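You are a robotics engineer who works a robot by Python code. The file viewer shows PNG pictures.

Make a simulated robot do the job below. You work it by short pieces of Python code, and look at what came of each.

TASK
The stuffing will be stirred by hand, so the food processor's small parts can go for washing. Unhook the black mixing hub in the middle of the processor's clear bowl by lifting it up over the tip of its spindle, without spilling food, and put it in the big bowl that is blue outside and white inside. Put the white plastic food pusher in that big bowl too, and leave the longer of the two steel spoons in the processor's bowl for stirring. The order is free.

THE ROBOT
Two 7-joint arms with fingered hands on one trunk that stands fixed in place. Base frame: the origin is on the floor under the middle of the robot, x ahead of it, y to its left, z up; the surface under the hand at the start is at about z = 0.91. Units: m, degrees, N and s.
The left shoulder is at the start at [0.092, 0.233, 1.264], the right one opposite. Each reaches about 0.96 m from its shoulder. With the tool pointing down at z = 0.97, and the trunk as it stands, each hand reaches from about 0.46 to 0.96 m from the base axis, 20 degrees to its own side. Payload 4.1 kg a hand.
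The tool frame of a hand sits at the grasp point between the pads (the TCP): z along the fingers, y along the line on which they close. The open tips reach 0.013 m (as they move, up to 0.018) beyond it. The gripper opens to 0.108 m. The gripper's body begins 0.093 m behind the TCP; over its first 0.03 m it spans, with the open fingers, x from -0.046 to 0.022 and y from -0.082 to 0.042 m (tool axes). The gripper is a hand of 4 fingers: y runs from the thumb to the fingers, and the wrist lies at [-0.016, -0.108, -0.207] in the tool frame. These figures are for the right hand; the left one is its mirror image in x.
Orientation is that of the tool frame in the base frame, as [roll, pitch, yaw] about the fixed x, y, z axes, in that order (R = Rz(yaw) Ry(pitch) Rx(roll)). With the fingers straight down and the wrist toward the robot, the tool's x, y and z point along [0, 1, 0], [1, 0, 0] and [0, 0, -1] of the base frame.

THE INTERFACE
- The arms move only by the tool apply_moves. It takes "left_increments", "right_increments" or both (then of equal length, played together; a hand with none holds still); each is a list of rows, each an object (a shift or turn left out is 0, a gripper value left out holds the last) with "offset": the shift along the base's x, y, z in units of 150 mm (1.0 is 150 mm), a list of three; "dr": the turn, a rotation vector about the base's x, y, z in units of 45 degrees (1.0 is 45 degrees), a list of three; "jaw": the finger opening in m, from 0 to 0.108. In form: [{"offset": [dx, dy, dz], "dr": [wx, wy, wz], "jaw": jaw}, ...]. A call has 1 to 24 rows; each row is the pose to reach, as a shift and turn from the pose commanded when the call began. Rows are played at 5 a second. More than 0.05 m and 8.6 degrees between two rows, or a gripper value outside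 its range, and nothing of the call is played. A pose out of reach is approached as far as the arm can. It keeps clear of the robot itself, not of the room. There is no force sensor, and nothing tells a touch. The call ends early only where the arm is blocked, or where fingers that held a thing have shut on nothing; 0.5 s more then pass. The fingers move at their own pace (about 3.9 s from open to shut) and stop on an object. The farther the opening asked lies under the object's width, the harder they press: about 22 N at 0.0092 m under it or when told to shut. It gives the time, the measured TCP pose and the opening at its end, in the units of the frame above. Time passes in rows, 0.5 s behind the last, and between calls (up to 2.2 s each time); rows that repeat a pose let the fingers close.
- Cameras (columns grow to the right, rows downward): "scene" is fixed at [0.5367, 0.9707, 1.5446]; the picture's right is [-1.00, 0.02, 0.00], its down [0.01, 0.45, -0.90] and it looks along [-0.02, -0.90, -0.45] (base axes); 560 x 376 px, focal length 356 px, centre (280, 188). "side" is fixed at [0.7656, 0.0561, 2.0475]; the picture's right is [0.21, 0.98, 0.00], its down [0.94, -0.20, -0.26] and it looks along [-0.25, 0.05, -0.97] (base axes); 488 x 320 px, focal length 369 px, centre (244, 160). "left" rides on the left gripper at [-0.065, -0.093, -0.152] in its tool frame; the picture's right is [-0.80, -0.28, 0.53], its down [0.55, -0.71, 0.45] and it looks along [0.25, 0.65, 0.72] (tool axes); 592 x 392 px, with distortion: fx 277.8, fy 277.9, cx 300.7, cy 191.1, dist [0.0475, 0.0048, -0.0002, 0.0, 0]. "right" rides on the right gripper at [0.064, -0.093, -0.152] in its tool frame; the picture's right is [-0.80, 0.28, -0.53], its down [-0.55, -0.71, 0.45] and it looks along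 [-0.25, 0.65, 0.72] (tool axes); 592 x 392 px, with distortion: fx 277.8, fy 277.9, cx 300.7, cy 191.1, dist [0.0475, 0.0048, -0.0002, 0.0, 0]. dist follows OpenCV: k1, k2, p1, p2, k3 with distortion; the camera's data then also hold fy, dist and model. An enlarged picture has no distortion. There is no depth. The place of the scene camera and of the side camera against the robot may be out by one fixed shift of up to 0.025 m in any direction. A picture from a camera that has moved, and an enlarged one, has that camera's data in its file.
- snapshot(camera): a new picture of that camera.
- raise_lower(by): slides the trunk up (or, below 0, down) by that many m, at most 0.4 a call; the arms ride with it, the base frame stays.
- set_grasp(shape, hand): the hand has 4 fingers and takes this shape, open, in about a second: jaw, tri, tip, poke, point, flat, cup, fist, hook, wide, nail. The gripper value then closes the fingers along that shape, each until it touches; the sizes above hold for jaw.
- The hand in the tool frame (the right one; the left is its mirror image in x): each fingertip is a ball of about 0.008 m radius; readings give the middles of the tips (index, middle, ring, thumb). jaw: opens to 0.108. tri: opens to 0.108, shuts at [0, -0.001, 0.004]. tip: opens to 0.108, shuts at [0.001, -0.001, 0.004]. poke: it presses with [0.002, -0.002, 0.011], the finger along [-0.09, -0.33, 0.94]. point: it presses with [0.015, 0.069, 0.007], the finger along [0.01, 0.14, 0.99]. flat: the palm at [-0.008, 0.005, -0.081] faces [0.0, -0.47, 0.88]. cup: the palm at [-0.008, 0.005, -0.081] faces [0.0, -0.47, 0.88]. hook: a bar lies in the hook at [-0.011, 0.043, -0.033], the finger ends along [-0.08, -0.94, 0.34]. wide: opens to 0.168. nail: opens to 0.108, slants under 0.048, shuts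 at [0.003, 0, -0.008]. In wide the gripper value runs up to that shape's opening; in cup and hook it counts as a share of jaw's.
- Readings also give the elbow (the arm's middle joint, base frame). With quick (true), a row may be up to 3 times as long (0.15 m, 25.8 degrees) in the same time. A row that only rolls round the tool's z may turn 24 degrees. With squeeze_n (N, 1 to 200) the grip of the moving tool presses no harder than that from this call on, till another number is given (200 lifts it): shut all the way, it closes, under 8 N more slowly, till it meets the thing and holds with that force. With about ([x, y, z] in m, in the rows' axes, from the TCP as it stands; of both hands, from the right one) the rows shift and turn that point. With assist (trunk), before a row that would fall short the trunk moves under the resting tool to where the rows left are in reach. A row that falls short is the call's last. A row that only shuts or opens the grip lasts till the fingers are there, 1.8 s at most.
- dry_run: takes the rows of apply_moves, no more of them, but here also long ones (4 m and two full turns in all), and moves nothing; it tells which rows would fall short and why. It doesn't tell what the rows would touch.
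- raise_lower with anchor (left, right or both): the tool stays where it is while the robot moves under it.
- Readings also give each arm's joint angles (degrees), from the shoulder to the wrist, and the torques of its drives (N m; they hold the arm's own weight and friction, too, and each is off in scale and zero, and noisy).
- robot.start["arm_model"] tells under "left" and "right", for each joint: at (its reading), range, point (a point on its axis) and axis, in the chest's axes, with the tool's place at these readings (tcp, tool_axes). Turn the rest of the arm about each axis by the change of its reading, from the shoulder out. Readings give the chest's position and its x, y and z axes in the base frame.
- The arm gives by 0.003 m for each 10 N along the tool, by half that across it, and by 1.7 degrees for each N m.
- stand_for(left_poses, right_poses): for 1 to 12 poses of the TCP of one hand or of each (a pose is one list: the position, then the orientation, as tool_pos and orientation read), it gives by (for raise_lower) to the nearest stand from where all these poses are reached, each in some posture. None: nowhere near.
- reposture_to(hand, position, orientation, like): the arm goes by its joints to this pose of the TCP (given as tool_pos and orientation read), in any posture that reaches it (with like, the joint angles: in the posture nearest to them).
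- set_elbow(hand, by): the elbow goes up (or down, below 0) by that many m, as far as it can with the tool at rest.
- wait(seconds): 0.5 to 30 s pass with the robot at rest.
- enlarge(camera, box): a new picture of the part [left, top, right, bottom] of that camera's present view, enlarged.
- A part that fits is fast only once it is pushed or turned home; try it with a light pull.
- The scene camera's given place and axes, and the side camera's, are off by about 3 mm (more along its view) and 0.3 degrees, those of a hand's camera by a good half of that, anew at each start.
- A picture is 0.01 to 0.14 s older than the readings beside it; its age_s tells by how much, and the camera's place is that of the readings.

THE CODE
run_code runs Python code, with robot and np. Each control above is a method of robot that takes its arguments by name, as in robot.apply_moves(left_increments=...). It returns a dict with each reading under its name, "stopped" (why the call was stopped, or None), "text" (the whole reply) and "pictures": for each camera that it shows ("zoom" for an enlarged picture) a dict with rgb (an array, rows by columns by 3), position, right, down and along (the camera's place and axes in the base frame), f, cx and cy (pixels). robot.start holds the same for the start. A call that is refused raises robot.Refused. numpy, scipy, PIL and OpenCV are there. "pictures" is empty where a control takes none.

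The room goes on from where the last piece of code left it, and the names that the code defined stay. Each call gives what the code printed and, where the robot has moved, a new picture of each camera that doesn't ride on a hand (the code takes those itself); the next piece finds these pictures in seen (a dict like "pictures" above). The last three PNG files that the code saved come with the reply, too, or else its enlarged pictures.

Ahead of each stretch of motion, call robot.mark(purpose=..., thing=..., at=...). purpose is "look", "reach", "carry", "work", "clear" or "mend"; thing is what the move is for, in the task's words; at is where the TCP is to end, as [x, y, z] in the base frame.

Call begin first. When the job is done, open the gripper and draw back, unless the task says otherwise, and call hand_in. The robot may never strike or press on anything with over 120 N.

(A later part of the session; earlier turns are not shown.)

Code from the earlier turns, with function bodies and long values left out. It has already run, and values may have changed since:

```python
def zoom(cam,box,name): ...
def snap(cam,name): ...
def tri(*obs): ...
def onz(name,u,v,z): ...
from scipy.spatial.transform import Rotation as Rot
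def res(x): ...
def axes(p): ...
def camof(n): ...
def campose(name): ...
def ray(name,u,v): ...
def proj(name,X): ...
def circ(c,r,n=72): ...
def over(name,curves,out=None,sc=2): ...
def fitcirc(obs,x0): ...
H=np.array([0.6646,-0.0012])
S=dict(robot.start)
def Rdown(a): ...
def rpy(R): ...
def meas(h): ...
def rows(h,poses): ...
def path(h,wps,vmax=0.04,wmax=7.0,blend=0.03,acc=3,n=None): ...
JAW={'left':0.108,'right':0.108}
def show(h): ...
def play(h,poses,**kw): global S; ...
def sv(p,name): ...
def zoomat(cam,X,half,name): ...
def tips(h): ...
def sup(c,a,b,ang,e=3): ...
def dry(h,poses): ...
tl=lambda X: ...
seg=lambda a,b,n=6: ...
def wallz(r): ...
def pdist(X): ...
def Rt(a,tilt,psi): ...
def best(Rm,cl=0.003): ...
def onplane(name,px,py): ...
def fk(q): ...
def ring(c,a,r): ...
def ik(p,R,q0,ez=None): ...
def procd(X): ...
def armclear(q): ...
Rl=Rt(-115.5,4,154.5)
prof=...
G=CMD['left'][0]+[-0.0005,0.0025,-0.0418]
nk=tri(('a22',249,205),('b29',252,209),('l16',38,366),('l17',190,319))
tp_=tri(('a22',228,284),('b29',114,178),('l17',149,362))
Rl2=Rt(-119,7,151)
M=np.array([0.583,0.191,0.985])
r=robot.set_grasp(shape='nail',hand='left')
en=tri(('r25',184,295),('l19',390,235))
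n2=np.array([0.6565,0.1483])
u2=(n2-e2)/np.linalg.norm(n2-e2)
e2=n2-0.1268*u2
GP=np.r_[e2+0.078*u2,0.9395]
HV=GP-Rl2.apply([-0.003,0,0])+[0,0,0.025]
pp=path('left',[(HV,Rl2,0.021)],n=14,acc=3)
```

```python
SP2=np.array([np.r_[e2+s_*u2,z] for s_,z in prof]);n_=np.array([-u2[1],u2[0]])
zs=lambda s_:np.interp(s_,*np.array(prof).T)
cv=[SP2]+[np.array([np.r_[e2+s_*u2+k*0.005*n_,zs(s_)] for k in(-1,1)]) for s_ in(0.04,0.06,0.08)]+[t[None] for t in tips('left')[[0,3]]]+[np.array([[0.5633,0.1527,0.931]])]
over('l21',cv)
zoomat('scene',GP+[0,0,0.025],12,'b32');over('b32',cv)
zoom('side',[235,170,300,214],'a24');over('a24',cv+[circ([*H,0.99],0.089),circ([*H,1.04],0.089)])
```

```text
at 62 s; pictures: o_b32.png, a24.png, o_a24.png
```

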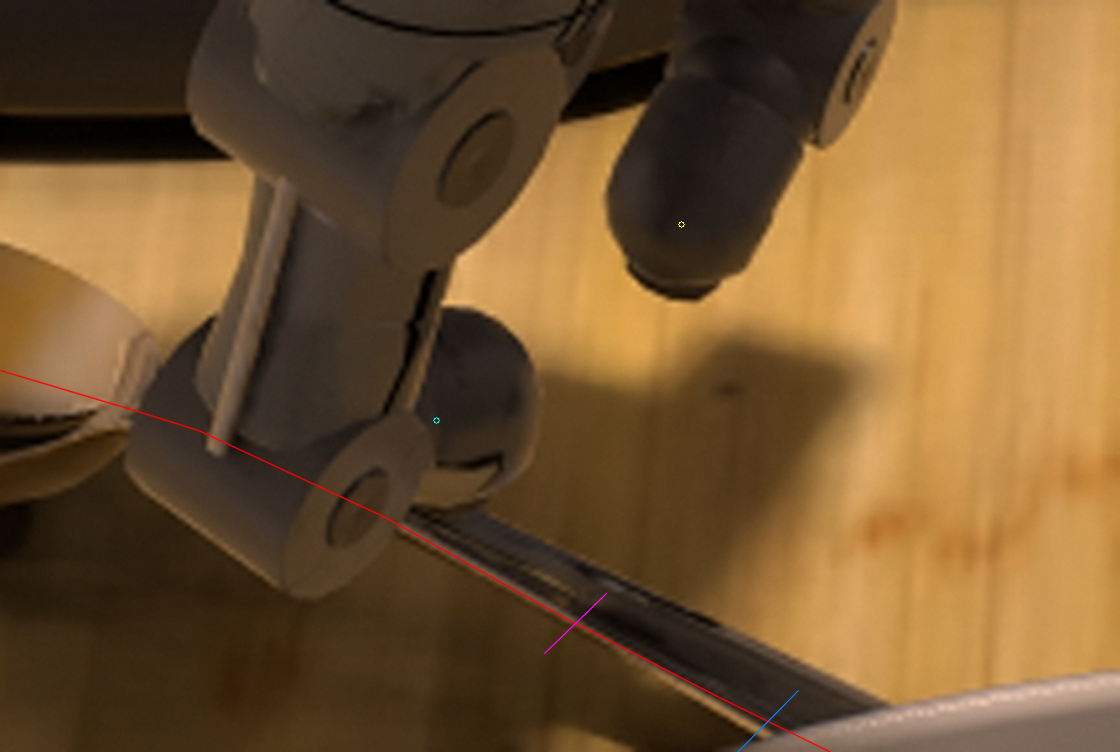

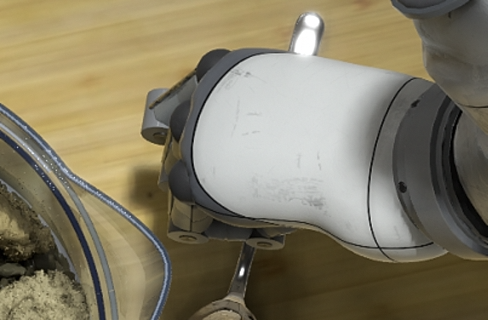

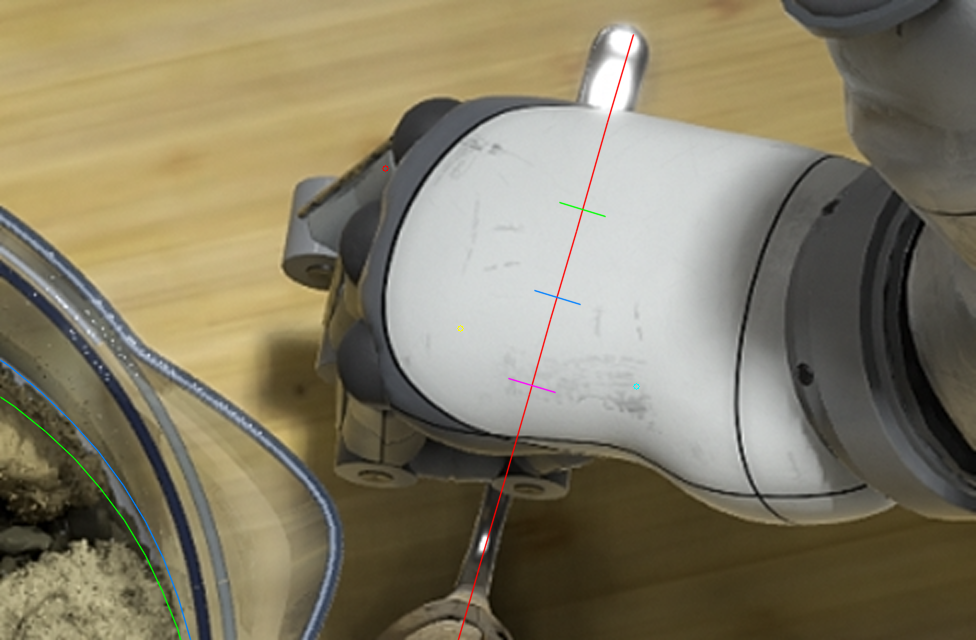

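View /workdir/runs/start0/o_l21.png

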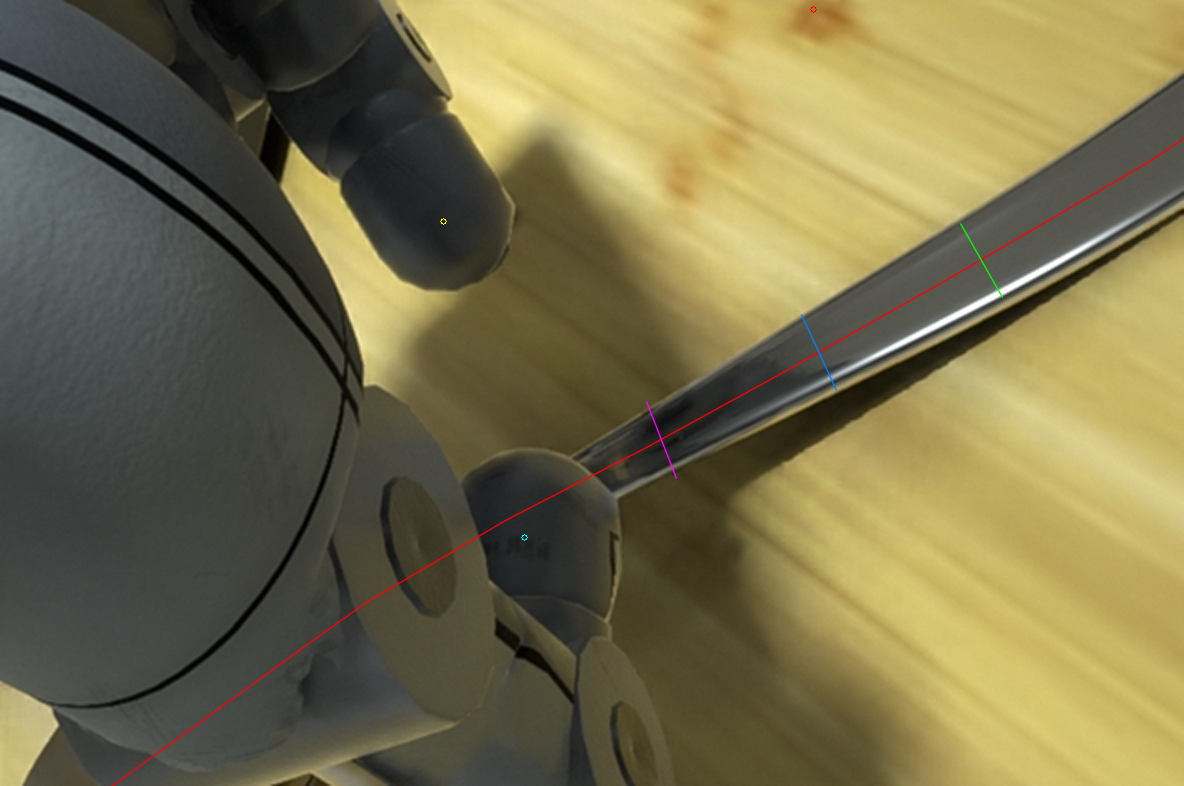

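```python
zoomat('right',np.r_[e2+0.05*u2,0.935],26,'r27');over('r27',cv)
print('dot',tri(('b32',365,194),('l21',0,0)) if False else onz('b32',365,194,0.931),onz('l21',412,8,0.931),onz('r26',305,367,0.931))
```

```text
dot [0.6048 0.1241 0.931 ] [0.5636 0.1546 0.931 ] [0.5626 0.1521 0.931 ]
at 62 s; pictures: r27.png, o_r27.png
```

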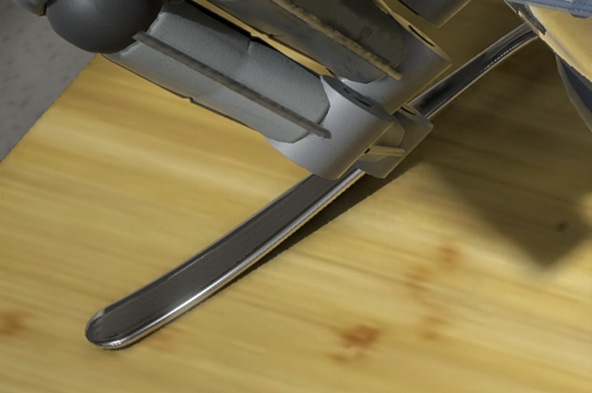

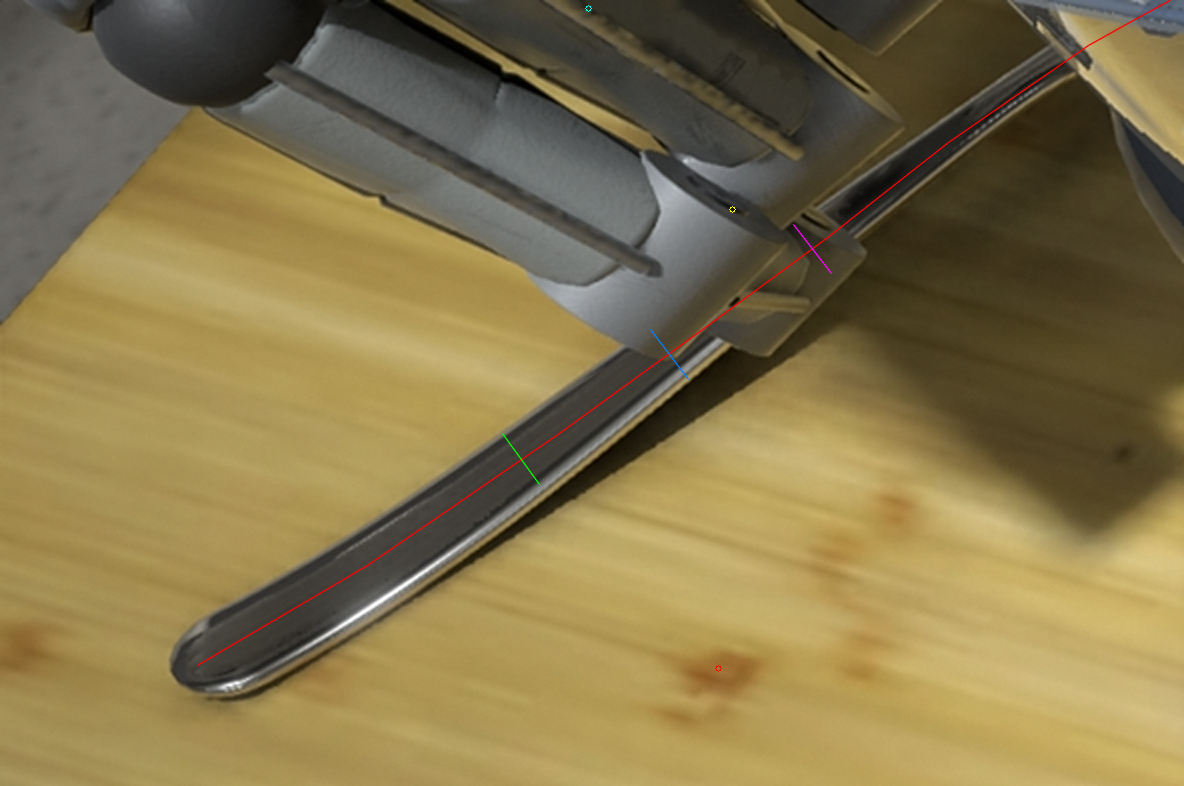

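```python
G2=np.r_[e2+0.065*u2,0.9335]+[-0.0003,-0.0004,0]
robot.mark(purpose='mend',thing='longer steel spoon',at=G2.round(4).tolist())
play('left',path('left',[(G2,Rl2,0.021)],vmax=0.012,acc=(1,2)))
GP=np.r_[e2+0.062*u2,0.938]
zoomat('left',GP,45,'l22')
zoomat('right',GP,22,'r28')
zoomat('scene',GP+[0,0,0.008],12,'b33')
cv=[SP2]+[np.array([np.r_[e2+s_*u2+k*0.005*n_,zs(s_)] for k in(-1,1)]) for s_ in(0.04,0.06,0.08)]+[t[None] for t in tips('left')[[0,3]]]+[np.array([[0.5633,0.1527,0.931]])]
print(tips('left')[[0,3]])
over('l22',cv);over('r28',cv);over('b33',cv)
```

```text
t 62.8 stopped None left [0.6033, 0.178, 0.9326] [179.7, -6.7, -28.7] w 0.0214
 tips [[-0.0017, 0.0184, -0.007], [0.0091, -0.0037, -0.0508], [0.0269, -0.0079, -0.0587], [0.0001, -0.0186, -0.0089]]
 q [64.3, 56.9, -65.1, 97.6, 115.6, -67.4, -76.4] tau [21.03, 8.05, 10.8, 1.45, -0.15, 0.18, 0.14] elbow [0.3768, 0.4853, 1.2077]
[[0.59227443 0.16310127 0.93944944]
 [0.61144071 0.19480106 0.94135404]]
at 63 s; pictures: scene, side, o_l22.png, o_r28.png, o_b33.png
```

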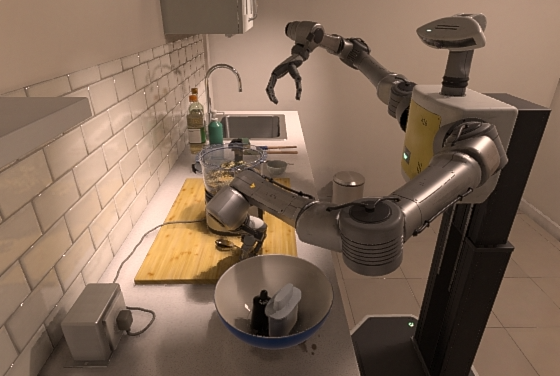

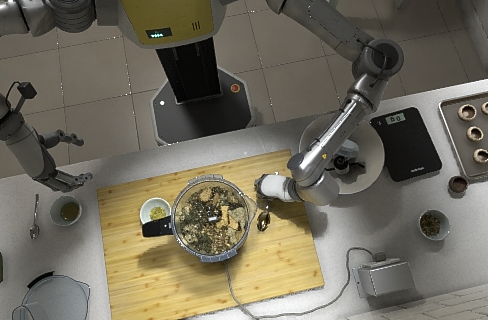

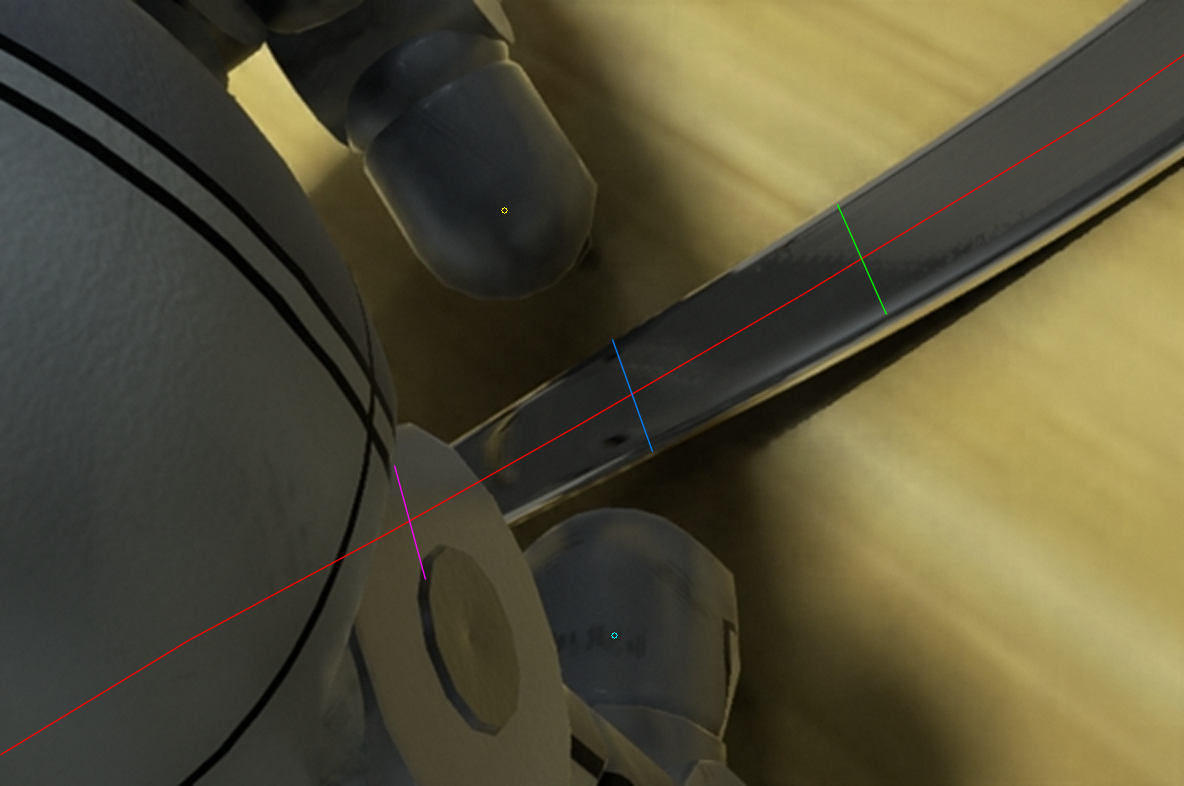

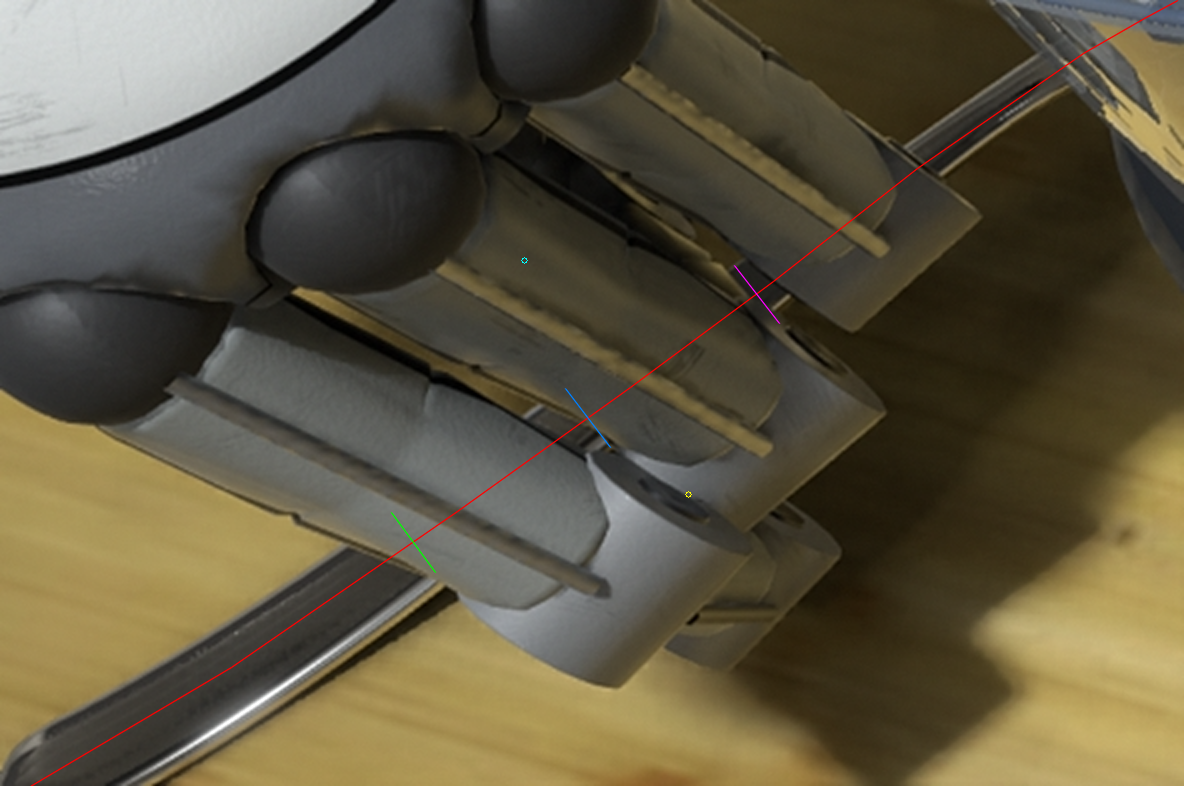

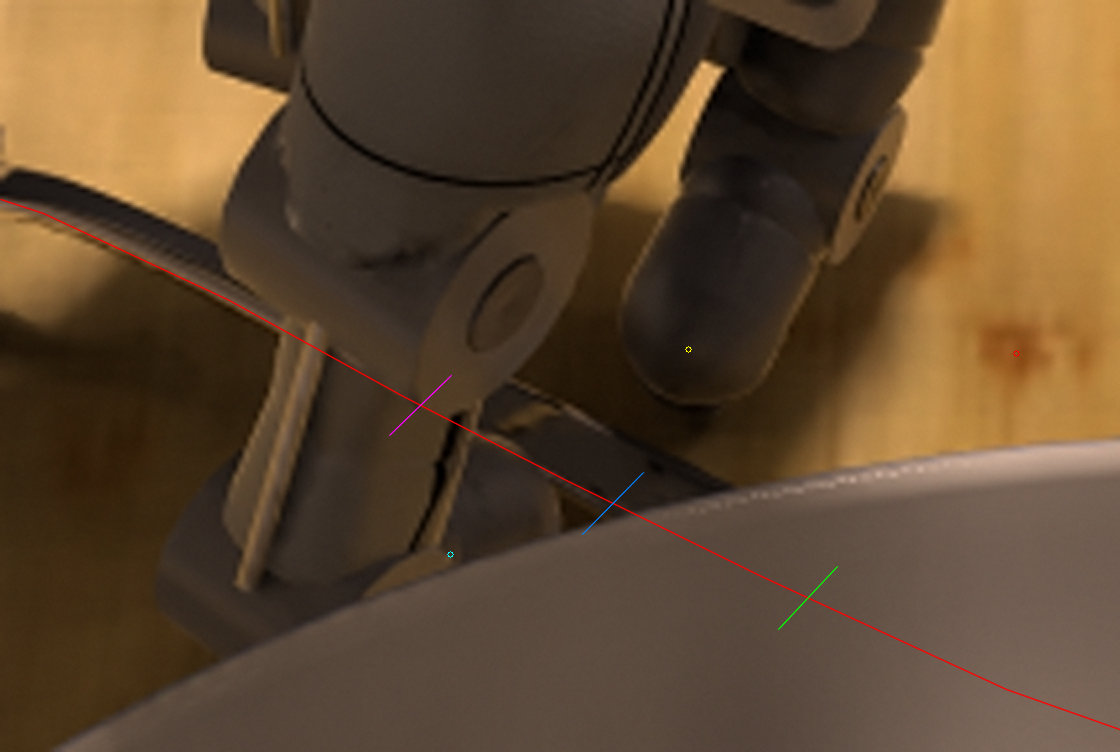

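```python
robot.mark(purpose='mend',thing='longer steel spoon',at=G2.round(4).tolist())
play('left',[(G2,Rl2,0.0)],squeeze_n=5)
zoomat('left',GP,60,'l23')
zoom('scene',[205,222,280,272],'b34')
zoomat('right',GP,35,'r29')
```

```text
t 64.3 stopped None left [0.6026, 0.1776, 0.9349] [179.7, -6.8, -28.7] w 0.0034
 tips [[-0.0027, 0.0101, -0.0072], [0.0088, -0.0039, -0.0554], [0.0272, -0.0069, -0.0633], [-0.0015, -0.0104, -0.0085]]
 q [64.3, 56.9, -65.1, 97.7, 115.6, -67.4, -76.4] tau [20.21, 7.91, 10.03, 0.78, -0.07, -0.03, 0.0] elbow [0.3757, 0.485, 1.2092]
at 64 s; pictures: scene, side, l23.png, b34.png, r29.png
```

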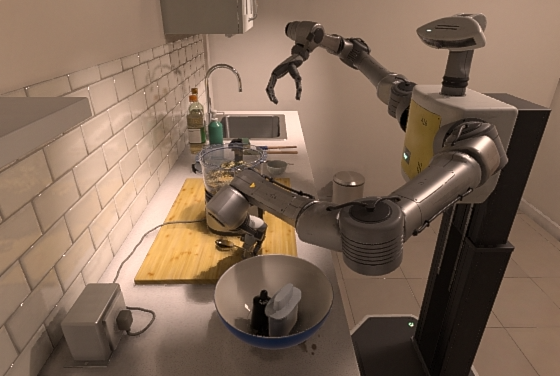

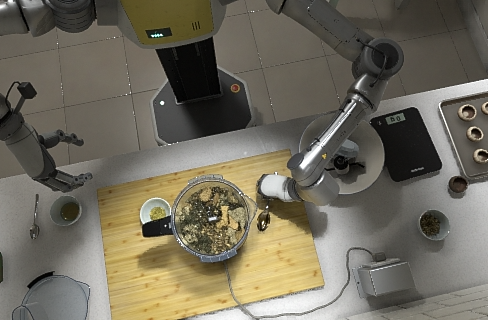

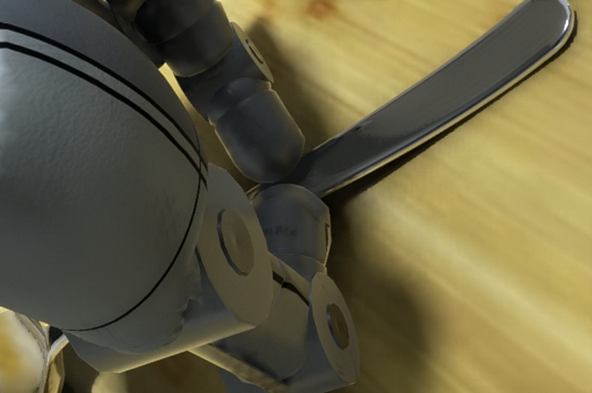

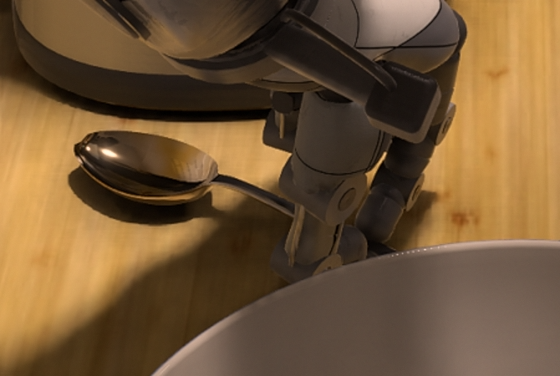

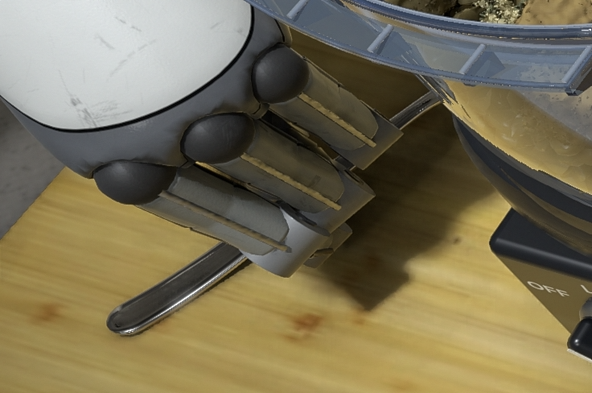

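```python
robot.mark(purpose='carry',thing='longer steel spoon',at=[0.61,0.02,1.15])
pp=[(G2+[-0.0003*k*k,0.0003*k*k,0.008*k],Rl2,0.0) for k in range(1,6)]
play('left',pp)
snap('left','l24')
zoom('scene',[200,205,290,265],'b35')
zoomat('right',GP+[0,0,0.03],45,'r30')
```

```text
t 65.8 stopped None left [0.596, 0.1849, 0.9741] [179.7, -6.8, -28.7] w 0.002
 tips [[-0.0034, 0.0079, -0.0084], [0.0098, -0.0028, -0.0613], [0.0274, -0.005, -0.0689], [-0.0021, -0.0101, -0.0098]]
 q [67.3, 60.5, -64.3, 100.7, 118.9, -69.0, -74.7] tau [20.82, 8.22, 11.04, 0.17, 0.01, 0.08, 0.02] elbow [0.3715, 0.5, 1.2302]
at 66 s; pictures: scene, side, l24.png, b35.png, r30.png
```

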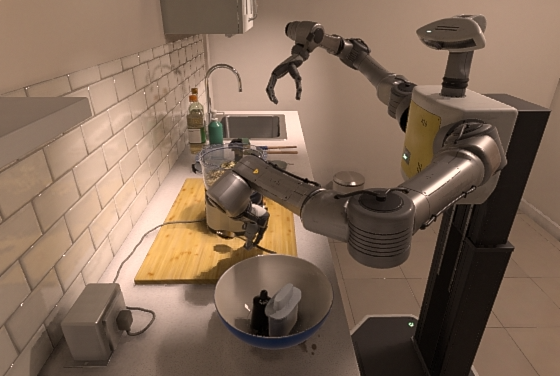

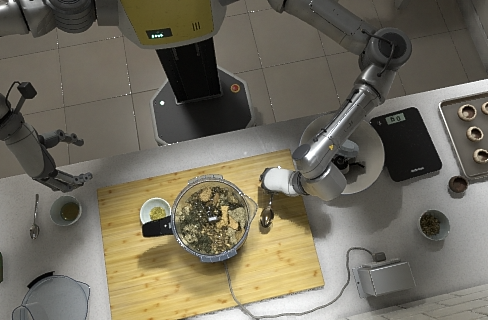

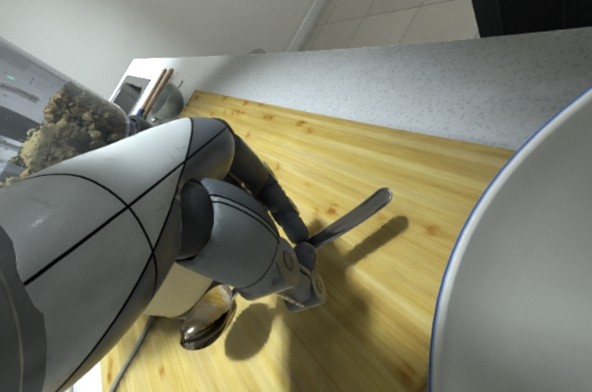

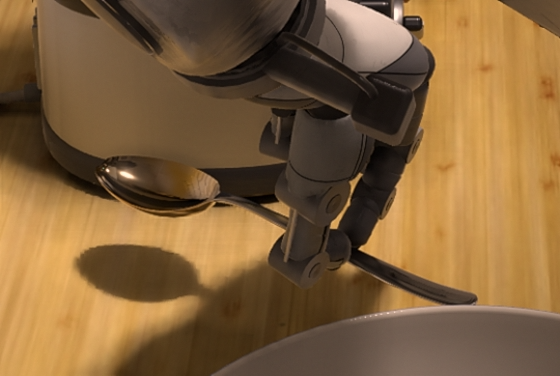

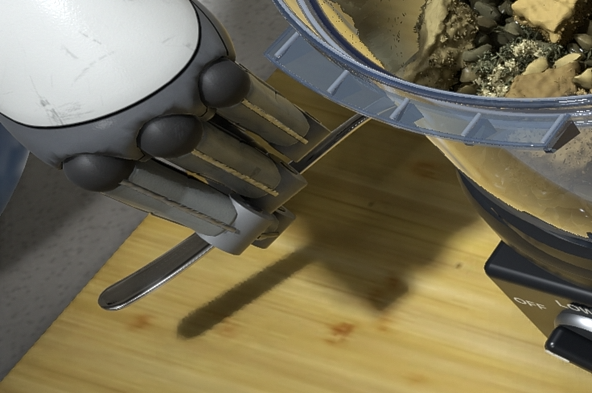

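```python
zoom('side',[225,155,330,235],'a25')
p,R=meas('left')
en=tri(('b35',476,299),('l24',390,191),('r30',100,305));nk=tri(('b35',218,198),('l24',233,288));tp_=tri(('b35',98,173),('l24',187,345))
print(en,nk,tp_)
for x in(en,nk,tp_):print(R.inv().apply(x[0]-p).round(4))
zoomat('left',p,60,'l25')
zoom('right',[50,55,280,215],'r31')
```

```text
(array([0.5363, 0.2151, 0.97  ]), [0.0017, 0.0019, 0.0009]) (array([0.6501, 0.1491, 0.9791]), [0.0003, 0.0003]) (array([0.7038, 0.1397, 0.9841]), [0.0017, 0.0017])
[-0.0669  0.0022 -0.0038]
[0.0648 0.0054 0.0027]
[ 0.1166 -0.0121  0.0038]
at 66 s; pictures: a25.png, l25.png, r31.png
```

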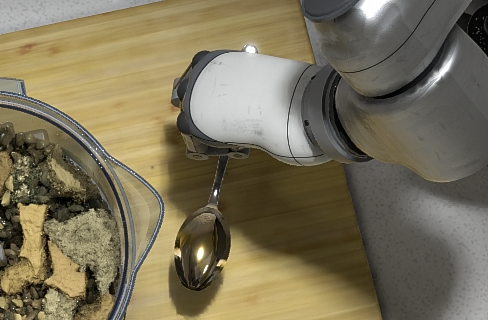

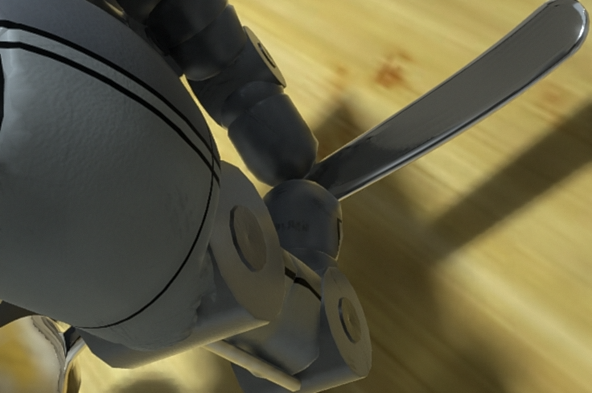

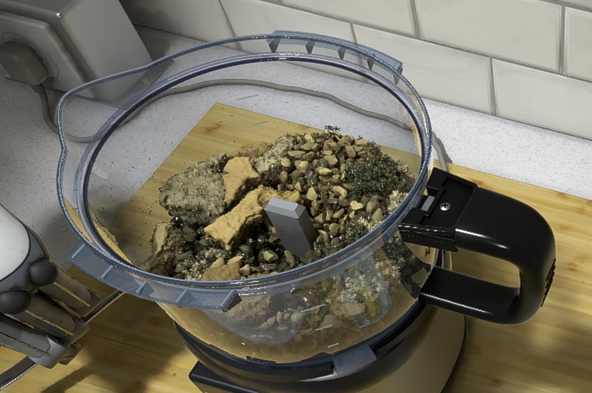

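```python
tl=lambda o:(R.inv().apply(o[0]-p).round(4),o[1])
print('tip',tl(tri(('b35',98,173),('a25',193,290))),'neck',tl(tri(('b35',218,198),('a25',213,207))),'end',tl(tri(('b35',476,299),('a25',251,44),('l25',582,8))))
print('thumb dip',tl(tri(('b35',315,270),('l25',355,300))),'thumb pip',tl(tri(('b35',333,205),('l25',250,236))))
print('index dip',tl(tri(('b35',388,205),('l25',258,45))),'index pip',tl(tri(('b35',416,143),('l24',255,165))))
print('ring pip',tl(tri(('a25',197,156),('r30',319,125))),'mid pip',tl(tri(('a25',183,135),('r30',292,174))))
print('rim top',fitcirc({'r31':[(430,135),(300,35),(310,265),(160,281)],'a19':[(110,160),(245,27),(245,284)],'b24':[(86,120),(270,45),(120,167)]},[0.665,0,1.165,0.095]))
print('rim inner ring',fitcirc({'r31':[(420,140),(300,57),(85,180)],'a19':[(120,160),(245,34),(360,150)],'b24':[(98,125),(270,68)]},[0.665,0,1.15,0.09]))
zoom('side',[160,170,265,268],'a26')
print('food',tri(('a26',212,201),('r31',357,205)),tri(('a26',225,240),('r31',375,165)),tri(('a26',244,245),('r31',333,158)))
over('r31',[circ([*H,1.165],0.0945),circ([*H,1.09],0.08),circ([*H,1.09],0.04)])
over('a26',[circ([*H,1.165],0.0945),circ([*H,1.09],0.08),circ([*H,1.09],0.04)])
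```

```text
tip (array([ 0.1216, -0.005 ,  0.0082]), [0.0006, 0.0006]) neck (array([ 0.061 , -0.0017, -0.003 ]), [0.0008, 0.0008]) end (array([-0.0667,  0.0019, -0.0046]), [0.0013, 0.0007, 0.0018])
thumb dip (array([-0.0095, -0.0321, -0.0168]), [0.0013, 0.0013]) thumb pip (array([-0.0154, -0.0346, -0.0556]), [0.0002, 0.0002])
index dip (array([-0.006 ,  0.0334, -0.0078]), [0.0005, 0.0005]) index pip (array([-0.003 ,  0.0566, -0.0315]), [0.0043, 0.0043])
ring pip (array([ 0.0379,  0.0192, -0.0337]), [0.0002, 0.0002]) mid pip (array([ 0.0226,  0.0324, -0.0329]), [0.0027, 0.0027])
rim top (array([6.6480e-01, 8.0000e-04, 1.1617e+00, 9.4600e-02]), array([ 0.0006,  0.0015, -0.0011,  0.0005,  0.0011, -0.0013, -0.0023,
       -0.0017,  0.0023,  0.0043]))
rim inner ring (array([ 6.6390e-01, -7.0000e-04,  1.1524e+00,  8.8500e-02]), array([-0.0008,  0.0004, -0.0004,  0.0001,  0.0008, -0.0009,  0.001 ,
       -0.0008]))
food (array([ 0.6888, -0.0327,  1.0997]), [0.0002, 0.0002]) (array([ 0.7209, -0.0293,  1.1032]), [0.0017, 0.0017]) (array([ 0.7219, -0.009 ,  1.1052]), [0.0071, 0.0071])
at 66 s; pictures: a26.png, o_r31.png, o_a26.png
```

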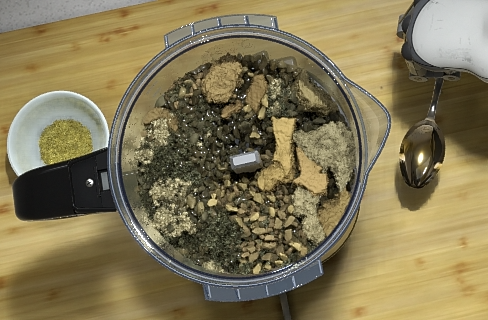

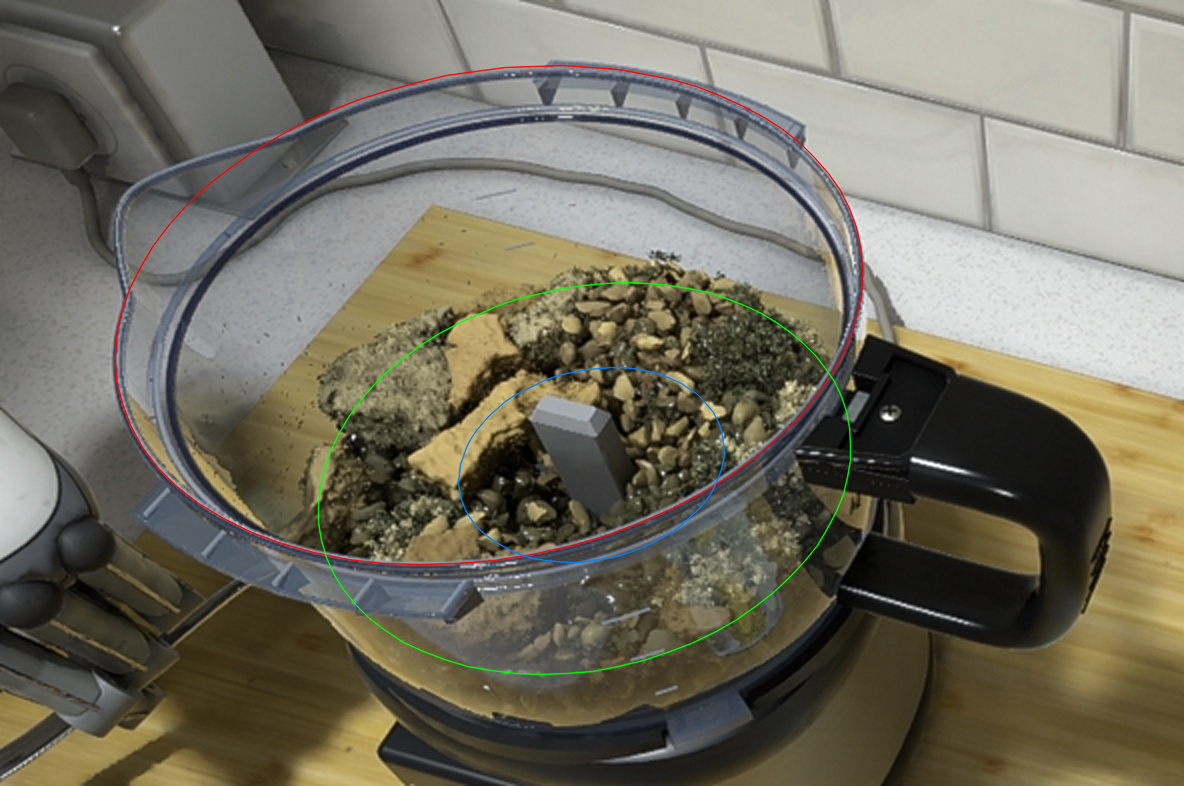

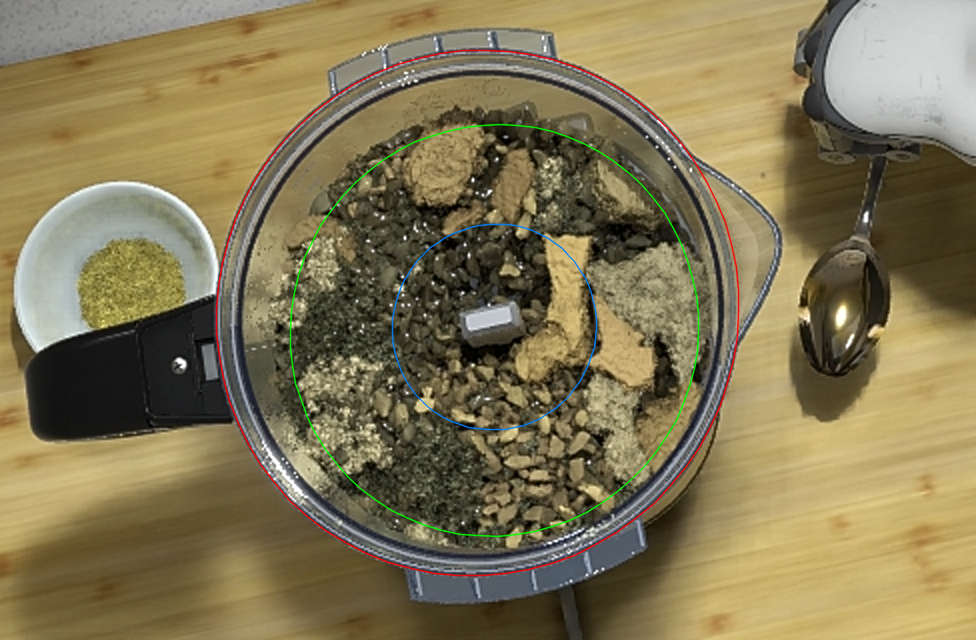

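```python
t_=np.linspace(0,2*np.pi,24)
head=np.c_[0.0913+0.031*np.cos(t_),-0.0035+0.02*np.sin(t_),0.003+0.0056*np.cos(t_)]
spoon=np.r_[seg(np.array([-0.067,0.002,-0.003]),np.array([0.061,-0.002,-0.003]),20),head,[[0.088,-0.003,0.016],[0.105,-0.004,0.0155]]]
hand=np.array([[-0.003,0.016,-0.007,0.009],[-0.002,-0.017,-0.009,0.009],[0.003,0.040,-0.010,0.012],[0,-0.039,-0.017,0.013],[-0.002,0.056,-0.034,0.013],[-0.004,-0.04,-0.055,0.016],[0.012,0.032,-0.033,0.014],[0.03,0.024,-0.034,0.014],[0.03,-0.005,-0.04,0.012],[0.035,0.02,-0.085,0.02],[0.03,-0.03,-0.12,0.03]])
wall=np.concatenate([circ([0.6648,0,z],r,180) for z,r in[(1.164,0.0945),(1.158,0.093),(1.152,0.088),(1.14,0.087),(1.12,0.086),(1.1,0.084),(1.08,0.083),(1.05,0.09),(1.0,0.09),(1.16,0.108)][:-1]]+[seg(np.array([0.6615,0.115,1.152]),np.array([x,0.088,1.164]),10) for x in(0.63,0.695)])
spin=np.array([[0.664+i*0.005,-0.001+j*0.011,z] for i in(-1,1) for j in(-1,0,1) for z in np.arange(1.07,1.117,0.004)])
from scipy.spatial.distance import cdist
def clr(p,R):
    Xs=p+R.apply(spoon);Xh=p+R.apply(hand[:,:3])
    return np.round([cdist(Xs,wall).min(),cdist(Xs,spin).min(),(cdist(Xh,wall).min(1)-hand[:,3]).min()],3)
dr=lambda a:np.array([np.cos(np.radians(a)),np.sin(np.radians(a)),0])
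for a in(-112,-100,-90):
    Rp=Rt(a,43,a+90);TS=np.array([0.664,-0.001,1.167])-0.053*dr(a+90)+0.036*dr(a)
    Rp=Rot.from_rotvec(Rp.apply([1,0,0])*np.radians(-8))*Rp
    PRE=TS-0.012*dr(a+90)+[0,0,0.04]
    w=[([0.588,0.213,1.09],Rl2,0.0),([0.585,0.195,1.25],Rt(-117,6,-27),0.0),(TS-0.016*dr(a+90)+[0,0.015,0.115],Rp,0.0),(PRE,Rp,0.0)]
    pp=path('left',w,vmax=0.03,wmax=6.5,blend=0.05)
    C=np.array([clr(q[0],q[1]) for q in pp])
    print(a,len(pp),TS.round(3),'tip',(TS+Rp.apply([0.1216,-0.005,0.008])).round(3),'final',clr(TS,Rp),'path',C.min(0),C.argmin(0),Rp.apply([0,1,0]).round(2));dry('left',pp[1::2]+[(TS,Rp,0.0)])
```

```text
-112 22 [ 0.601 -0.015  1.167] tip [ 0.68  -0.042  1.078] final [0.027 0.004 0.003] path [0.03  0.014 0.04 ] [ 7 21 21] [-0.28 -0.95  0.1 ]
every row is in reach
-100 22 [ 0.606 -0.027  1.167] tip [ 0.688 -0.038  1.078] final [0.026 0.003 0.003] path [0.031 0.014 0.04 ] [ 7 21 21] [-0.08 -0.99  0.1 ]
every row is in reach
-90 23 [ 0.611 -0.037  1.167] tip [ 0.694 -0.033  1.078] final [0.026 0.004 0.003] path [0.03  0.014 0.04 ] [ 7 22 22] [ 0.09 -0.99  0.1 ]
every row is in reach
at 66 s; pictures: scene, side
```

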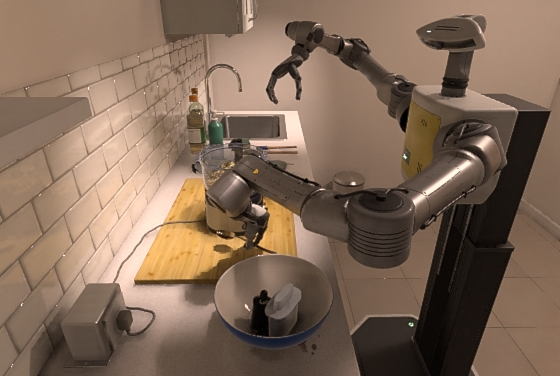

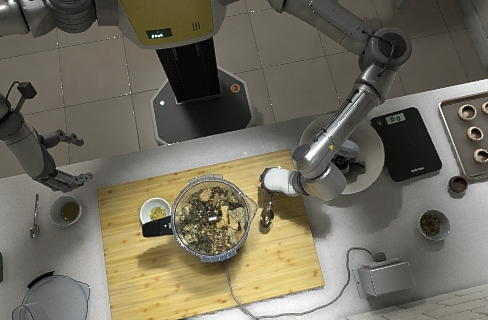

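```python
a=-102
Rp=Rt(a,43,a+90);Rp=Rot.from_rotvec(Rp.apply([1,0,0])*np.radians(-15))*Rp
TS=np.array([0.664,-0.001,1.169])-0.051*dr(a+90)+0.035*dr(a)
PRE=TS-0.012*dr(a+90)+[0,0,0.04]
w=[([0.588,0.213,1.09],Rl2,0.0),([0.585,0.195,1.25],Rt(-117,6,-27),0.0),(TS-0.016*dr(a+90)+[0,0.015,0.115],Rp,0.0),(PRE,Rp,0.0)]
pp=path('left',w,vmax=0.03,wmax=6.5,blend=0.05,n=24)
C=np.array([clr(q[0],q[1]) for q in pp]);print(TS,clr(TS,Rp),C.min(0))
dry('left',pp);dry('left',pp[1::2]+[(TS,Rp,0.0)])
AM=robot.start['arm_model']['left']
for ez in(1.15,1.25,1.33,1.42):
    qq,c=ik(TS,Rp,np.array(S['left_joint angles']),ez);pts,axs,_,_=fk(qq)
    print(ez,qq.round(),round(c,3),pts[3].round(2),pts[5].round(2),[round(procd(seg(pts[4],pts[5]+k*0.067*axs[5],12)).min()-0.046,3) for k in(1,-0.3)],(pts[4]-pts[5])@axs[5])
print('cam',TS+Rp.apply([-0.065,-0.093,-0.152]))
```

```text
[ 0.60683756 -0.02463167  1.169     ] [0.027 0.004 0.01 ] [0.032 0.015 0.046]
every row is in reach
every row is in reach
1.15 [  73.   12.   -9.   59.  104. -115.  -12.] 0.016 [0.46 0.22 1.17] [0.77 0.1  1.28] [np.float64(0.061), np.float64(0.035)] 0.06518074714596257
1.25 [ 83.  27. -47.  55. 136. -97. -24.] 0.001 [0.47 0.28 1.25] [0.77 0.1  1.28] [np.float64(0.108), np.float64(0.067)] 0.06518101672030994
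1.33 [ 96.  29. -80.  49. 164. -92. -39.] 0.002 [0.47 0.26 1.33] [0.77 0.1  1.28] [np.float64(0.13), np.float64(0.068)] 0.06518121201658716
1.42 [ 96.  29. -80.  49. 164. -92. -39.] 0.438 [0.47 0.27 1.33] [0.77 0.1  1.29] [np.float64(0.131), np.float64(0.069)] 0.06518121942719608
cam [0.66908097 0.09419545 1.30310397]
at 66 s; pictures: scene, side
```

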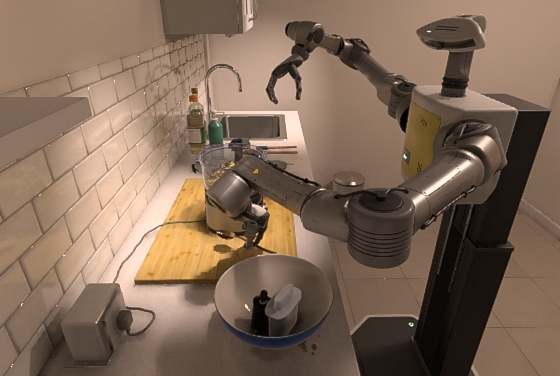

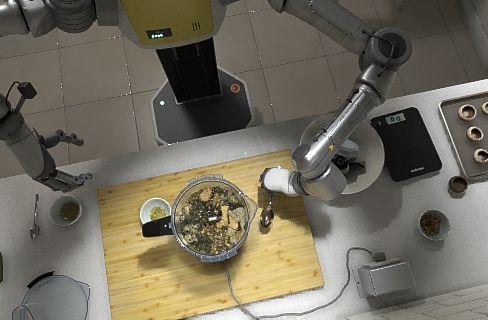

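```python
w=[([0.588,0.213,1.09],Rl2,0.0),([0.585,0.195,1.27],Rt(-117,6,-27),0.0),(TS-0.016*dr(a+90)+[0,0.015,0.125],Rp,0.0),(PRE,Rp,0.0)]
pp=path('left',w,vmax=0.03,wmax=6.5,blend=0.05,n=24)
print(np.array([clr(q[0],q[1]) for q in pp])[:,0])
r=dry('left',pp)
if 'every' in r['text']:
    robot.mark(purpose='carry',thing='longer steel spoon',at=TS.round(4).tolist())
    play('left',pp)
zoom('right',[30,25,280,200],'r32')
zoom('side',[160,160,275,268],'a27')
snap('left','l26')
p,R=meas('left');cv=[p+R.apply(spoon[:20]),p+R.apply(head)]
over('r32',cv);over('a27',cv);over('l26',cv)
```

```text
[0.037 0.038 0.048 0.049 0.06  0.059 0.041 0.031 0.038 0.055 0.072 0.08
 0.08  0.071 0.065 0.063 0.069 0.081 0.086 0.067 0.049 0.039 0.036 0.034]
every row is in reach
t 71.9 stopped None left [0.5955, -0.0221, 1.2092] [164.8, 43.2, -12.1] w 0.0
 tips [[-0.0035, 0.0085, -0.0071], [0.0098, -0.0028, -0.0613], [0.0274, -0.005, -0.0689], [-0.0019, -0.0076, -0.0094]]
 q [86.5, 31.1, -51.3, 60.5, 143.2, -94.1, -21.4] tau [26.03, 7.38, 9.46, 1.47, 0.83, 0.17, 0.01] elbow [0.4702, 0.2978, 1.2803]
at 72 s; pictures: scene, side, o_r32.png, o_a27.png, o_l26.png
```

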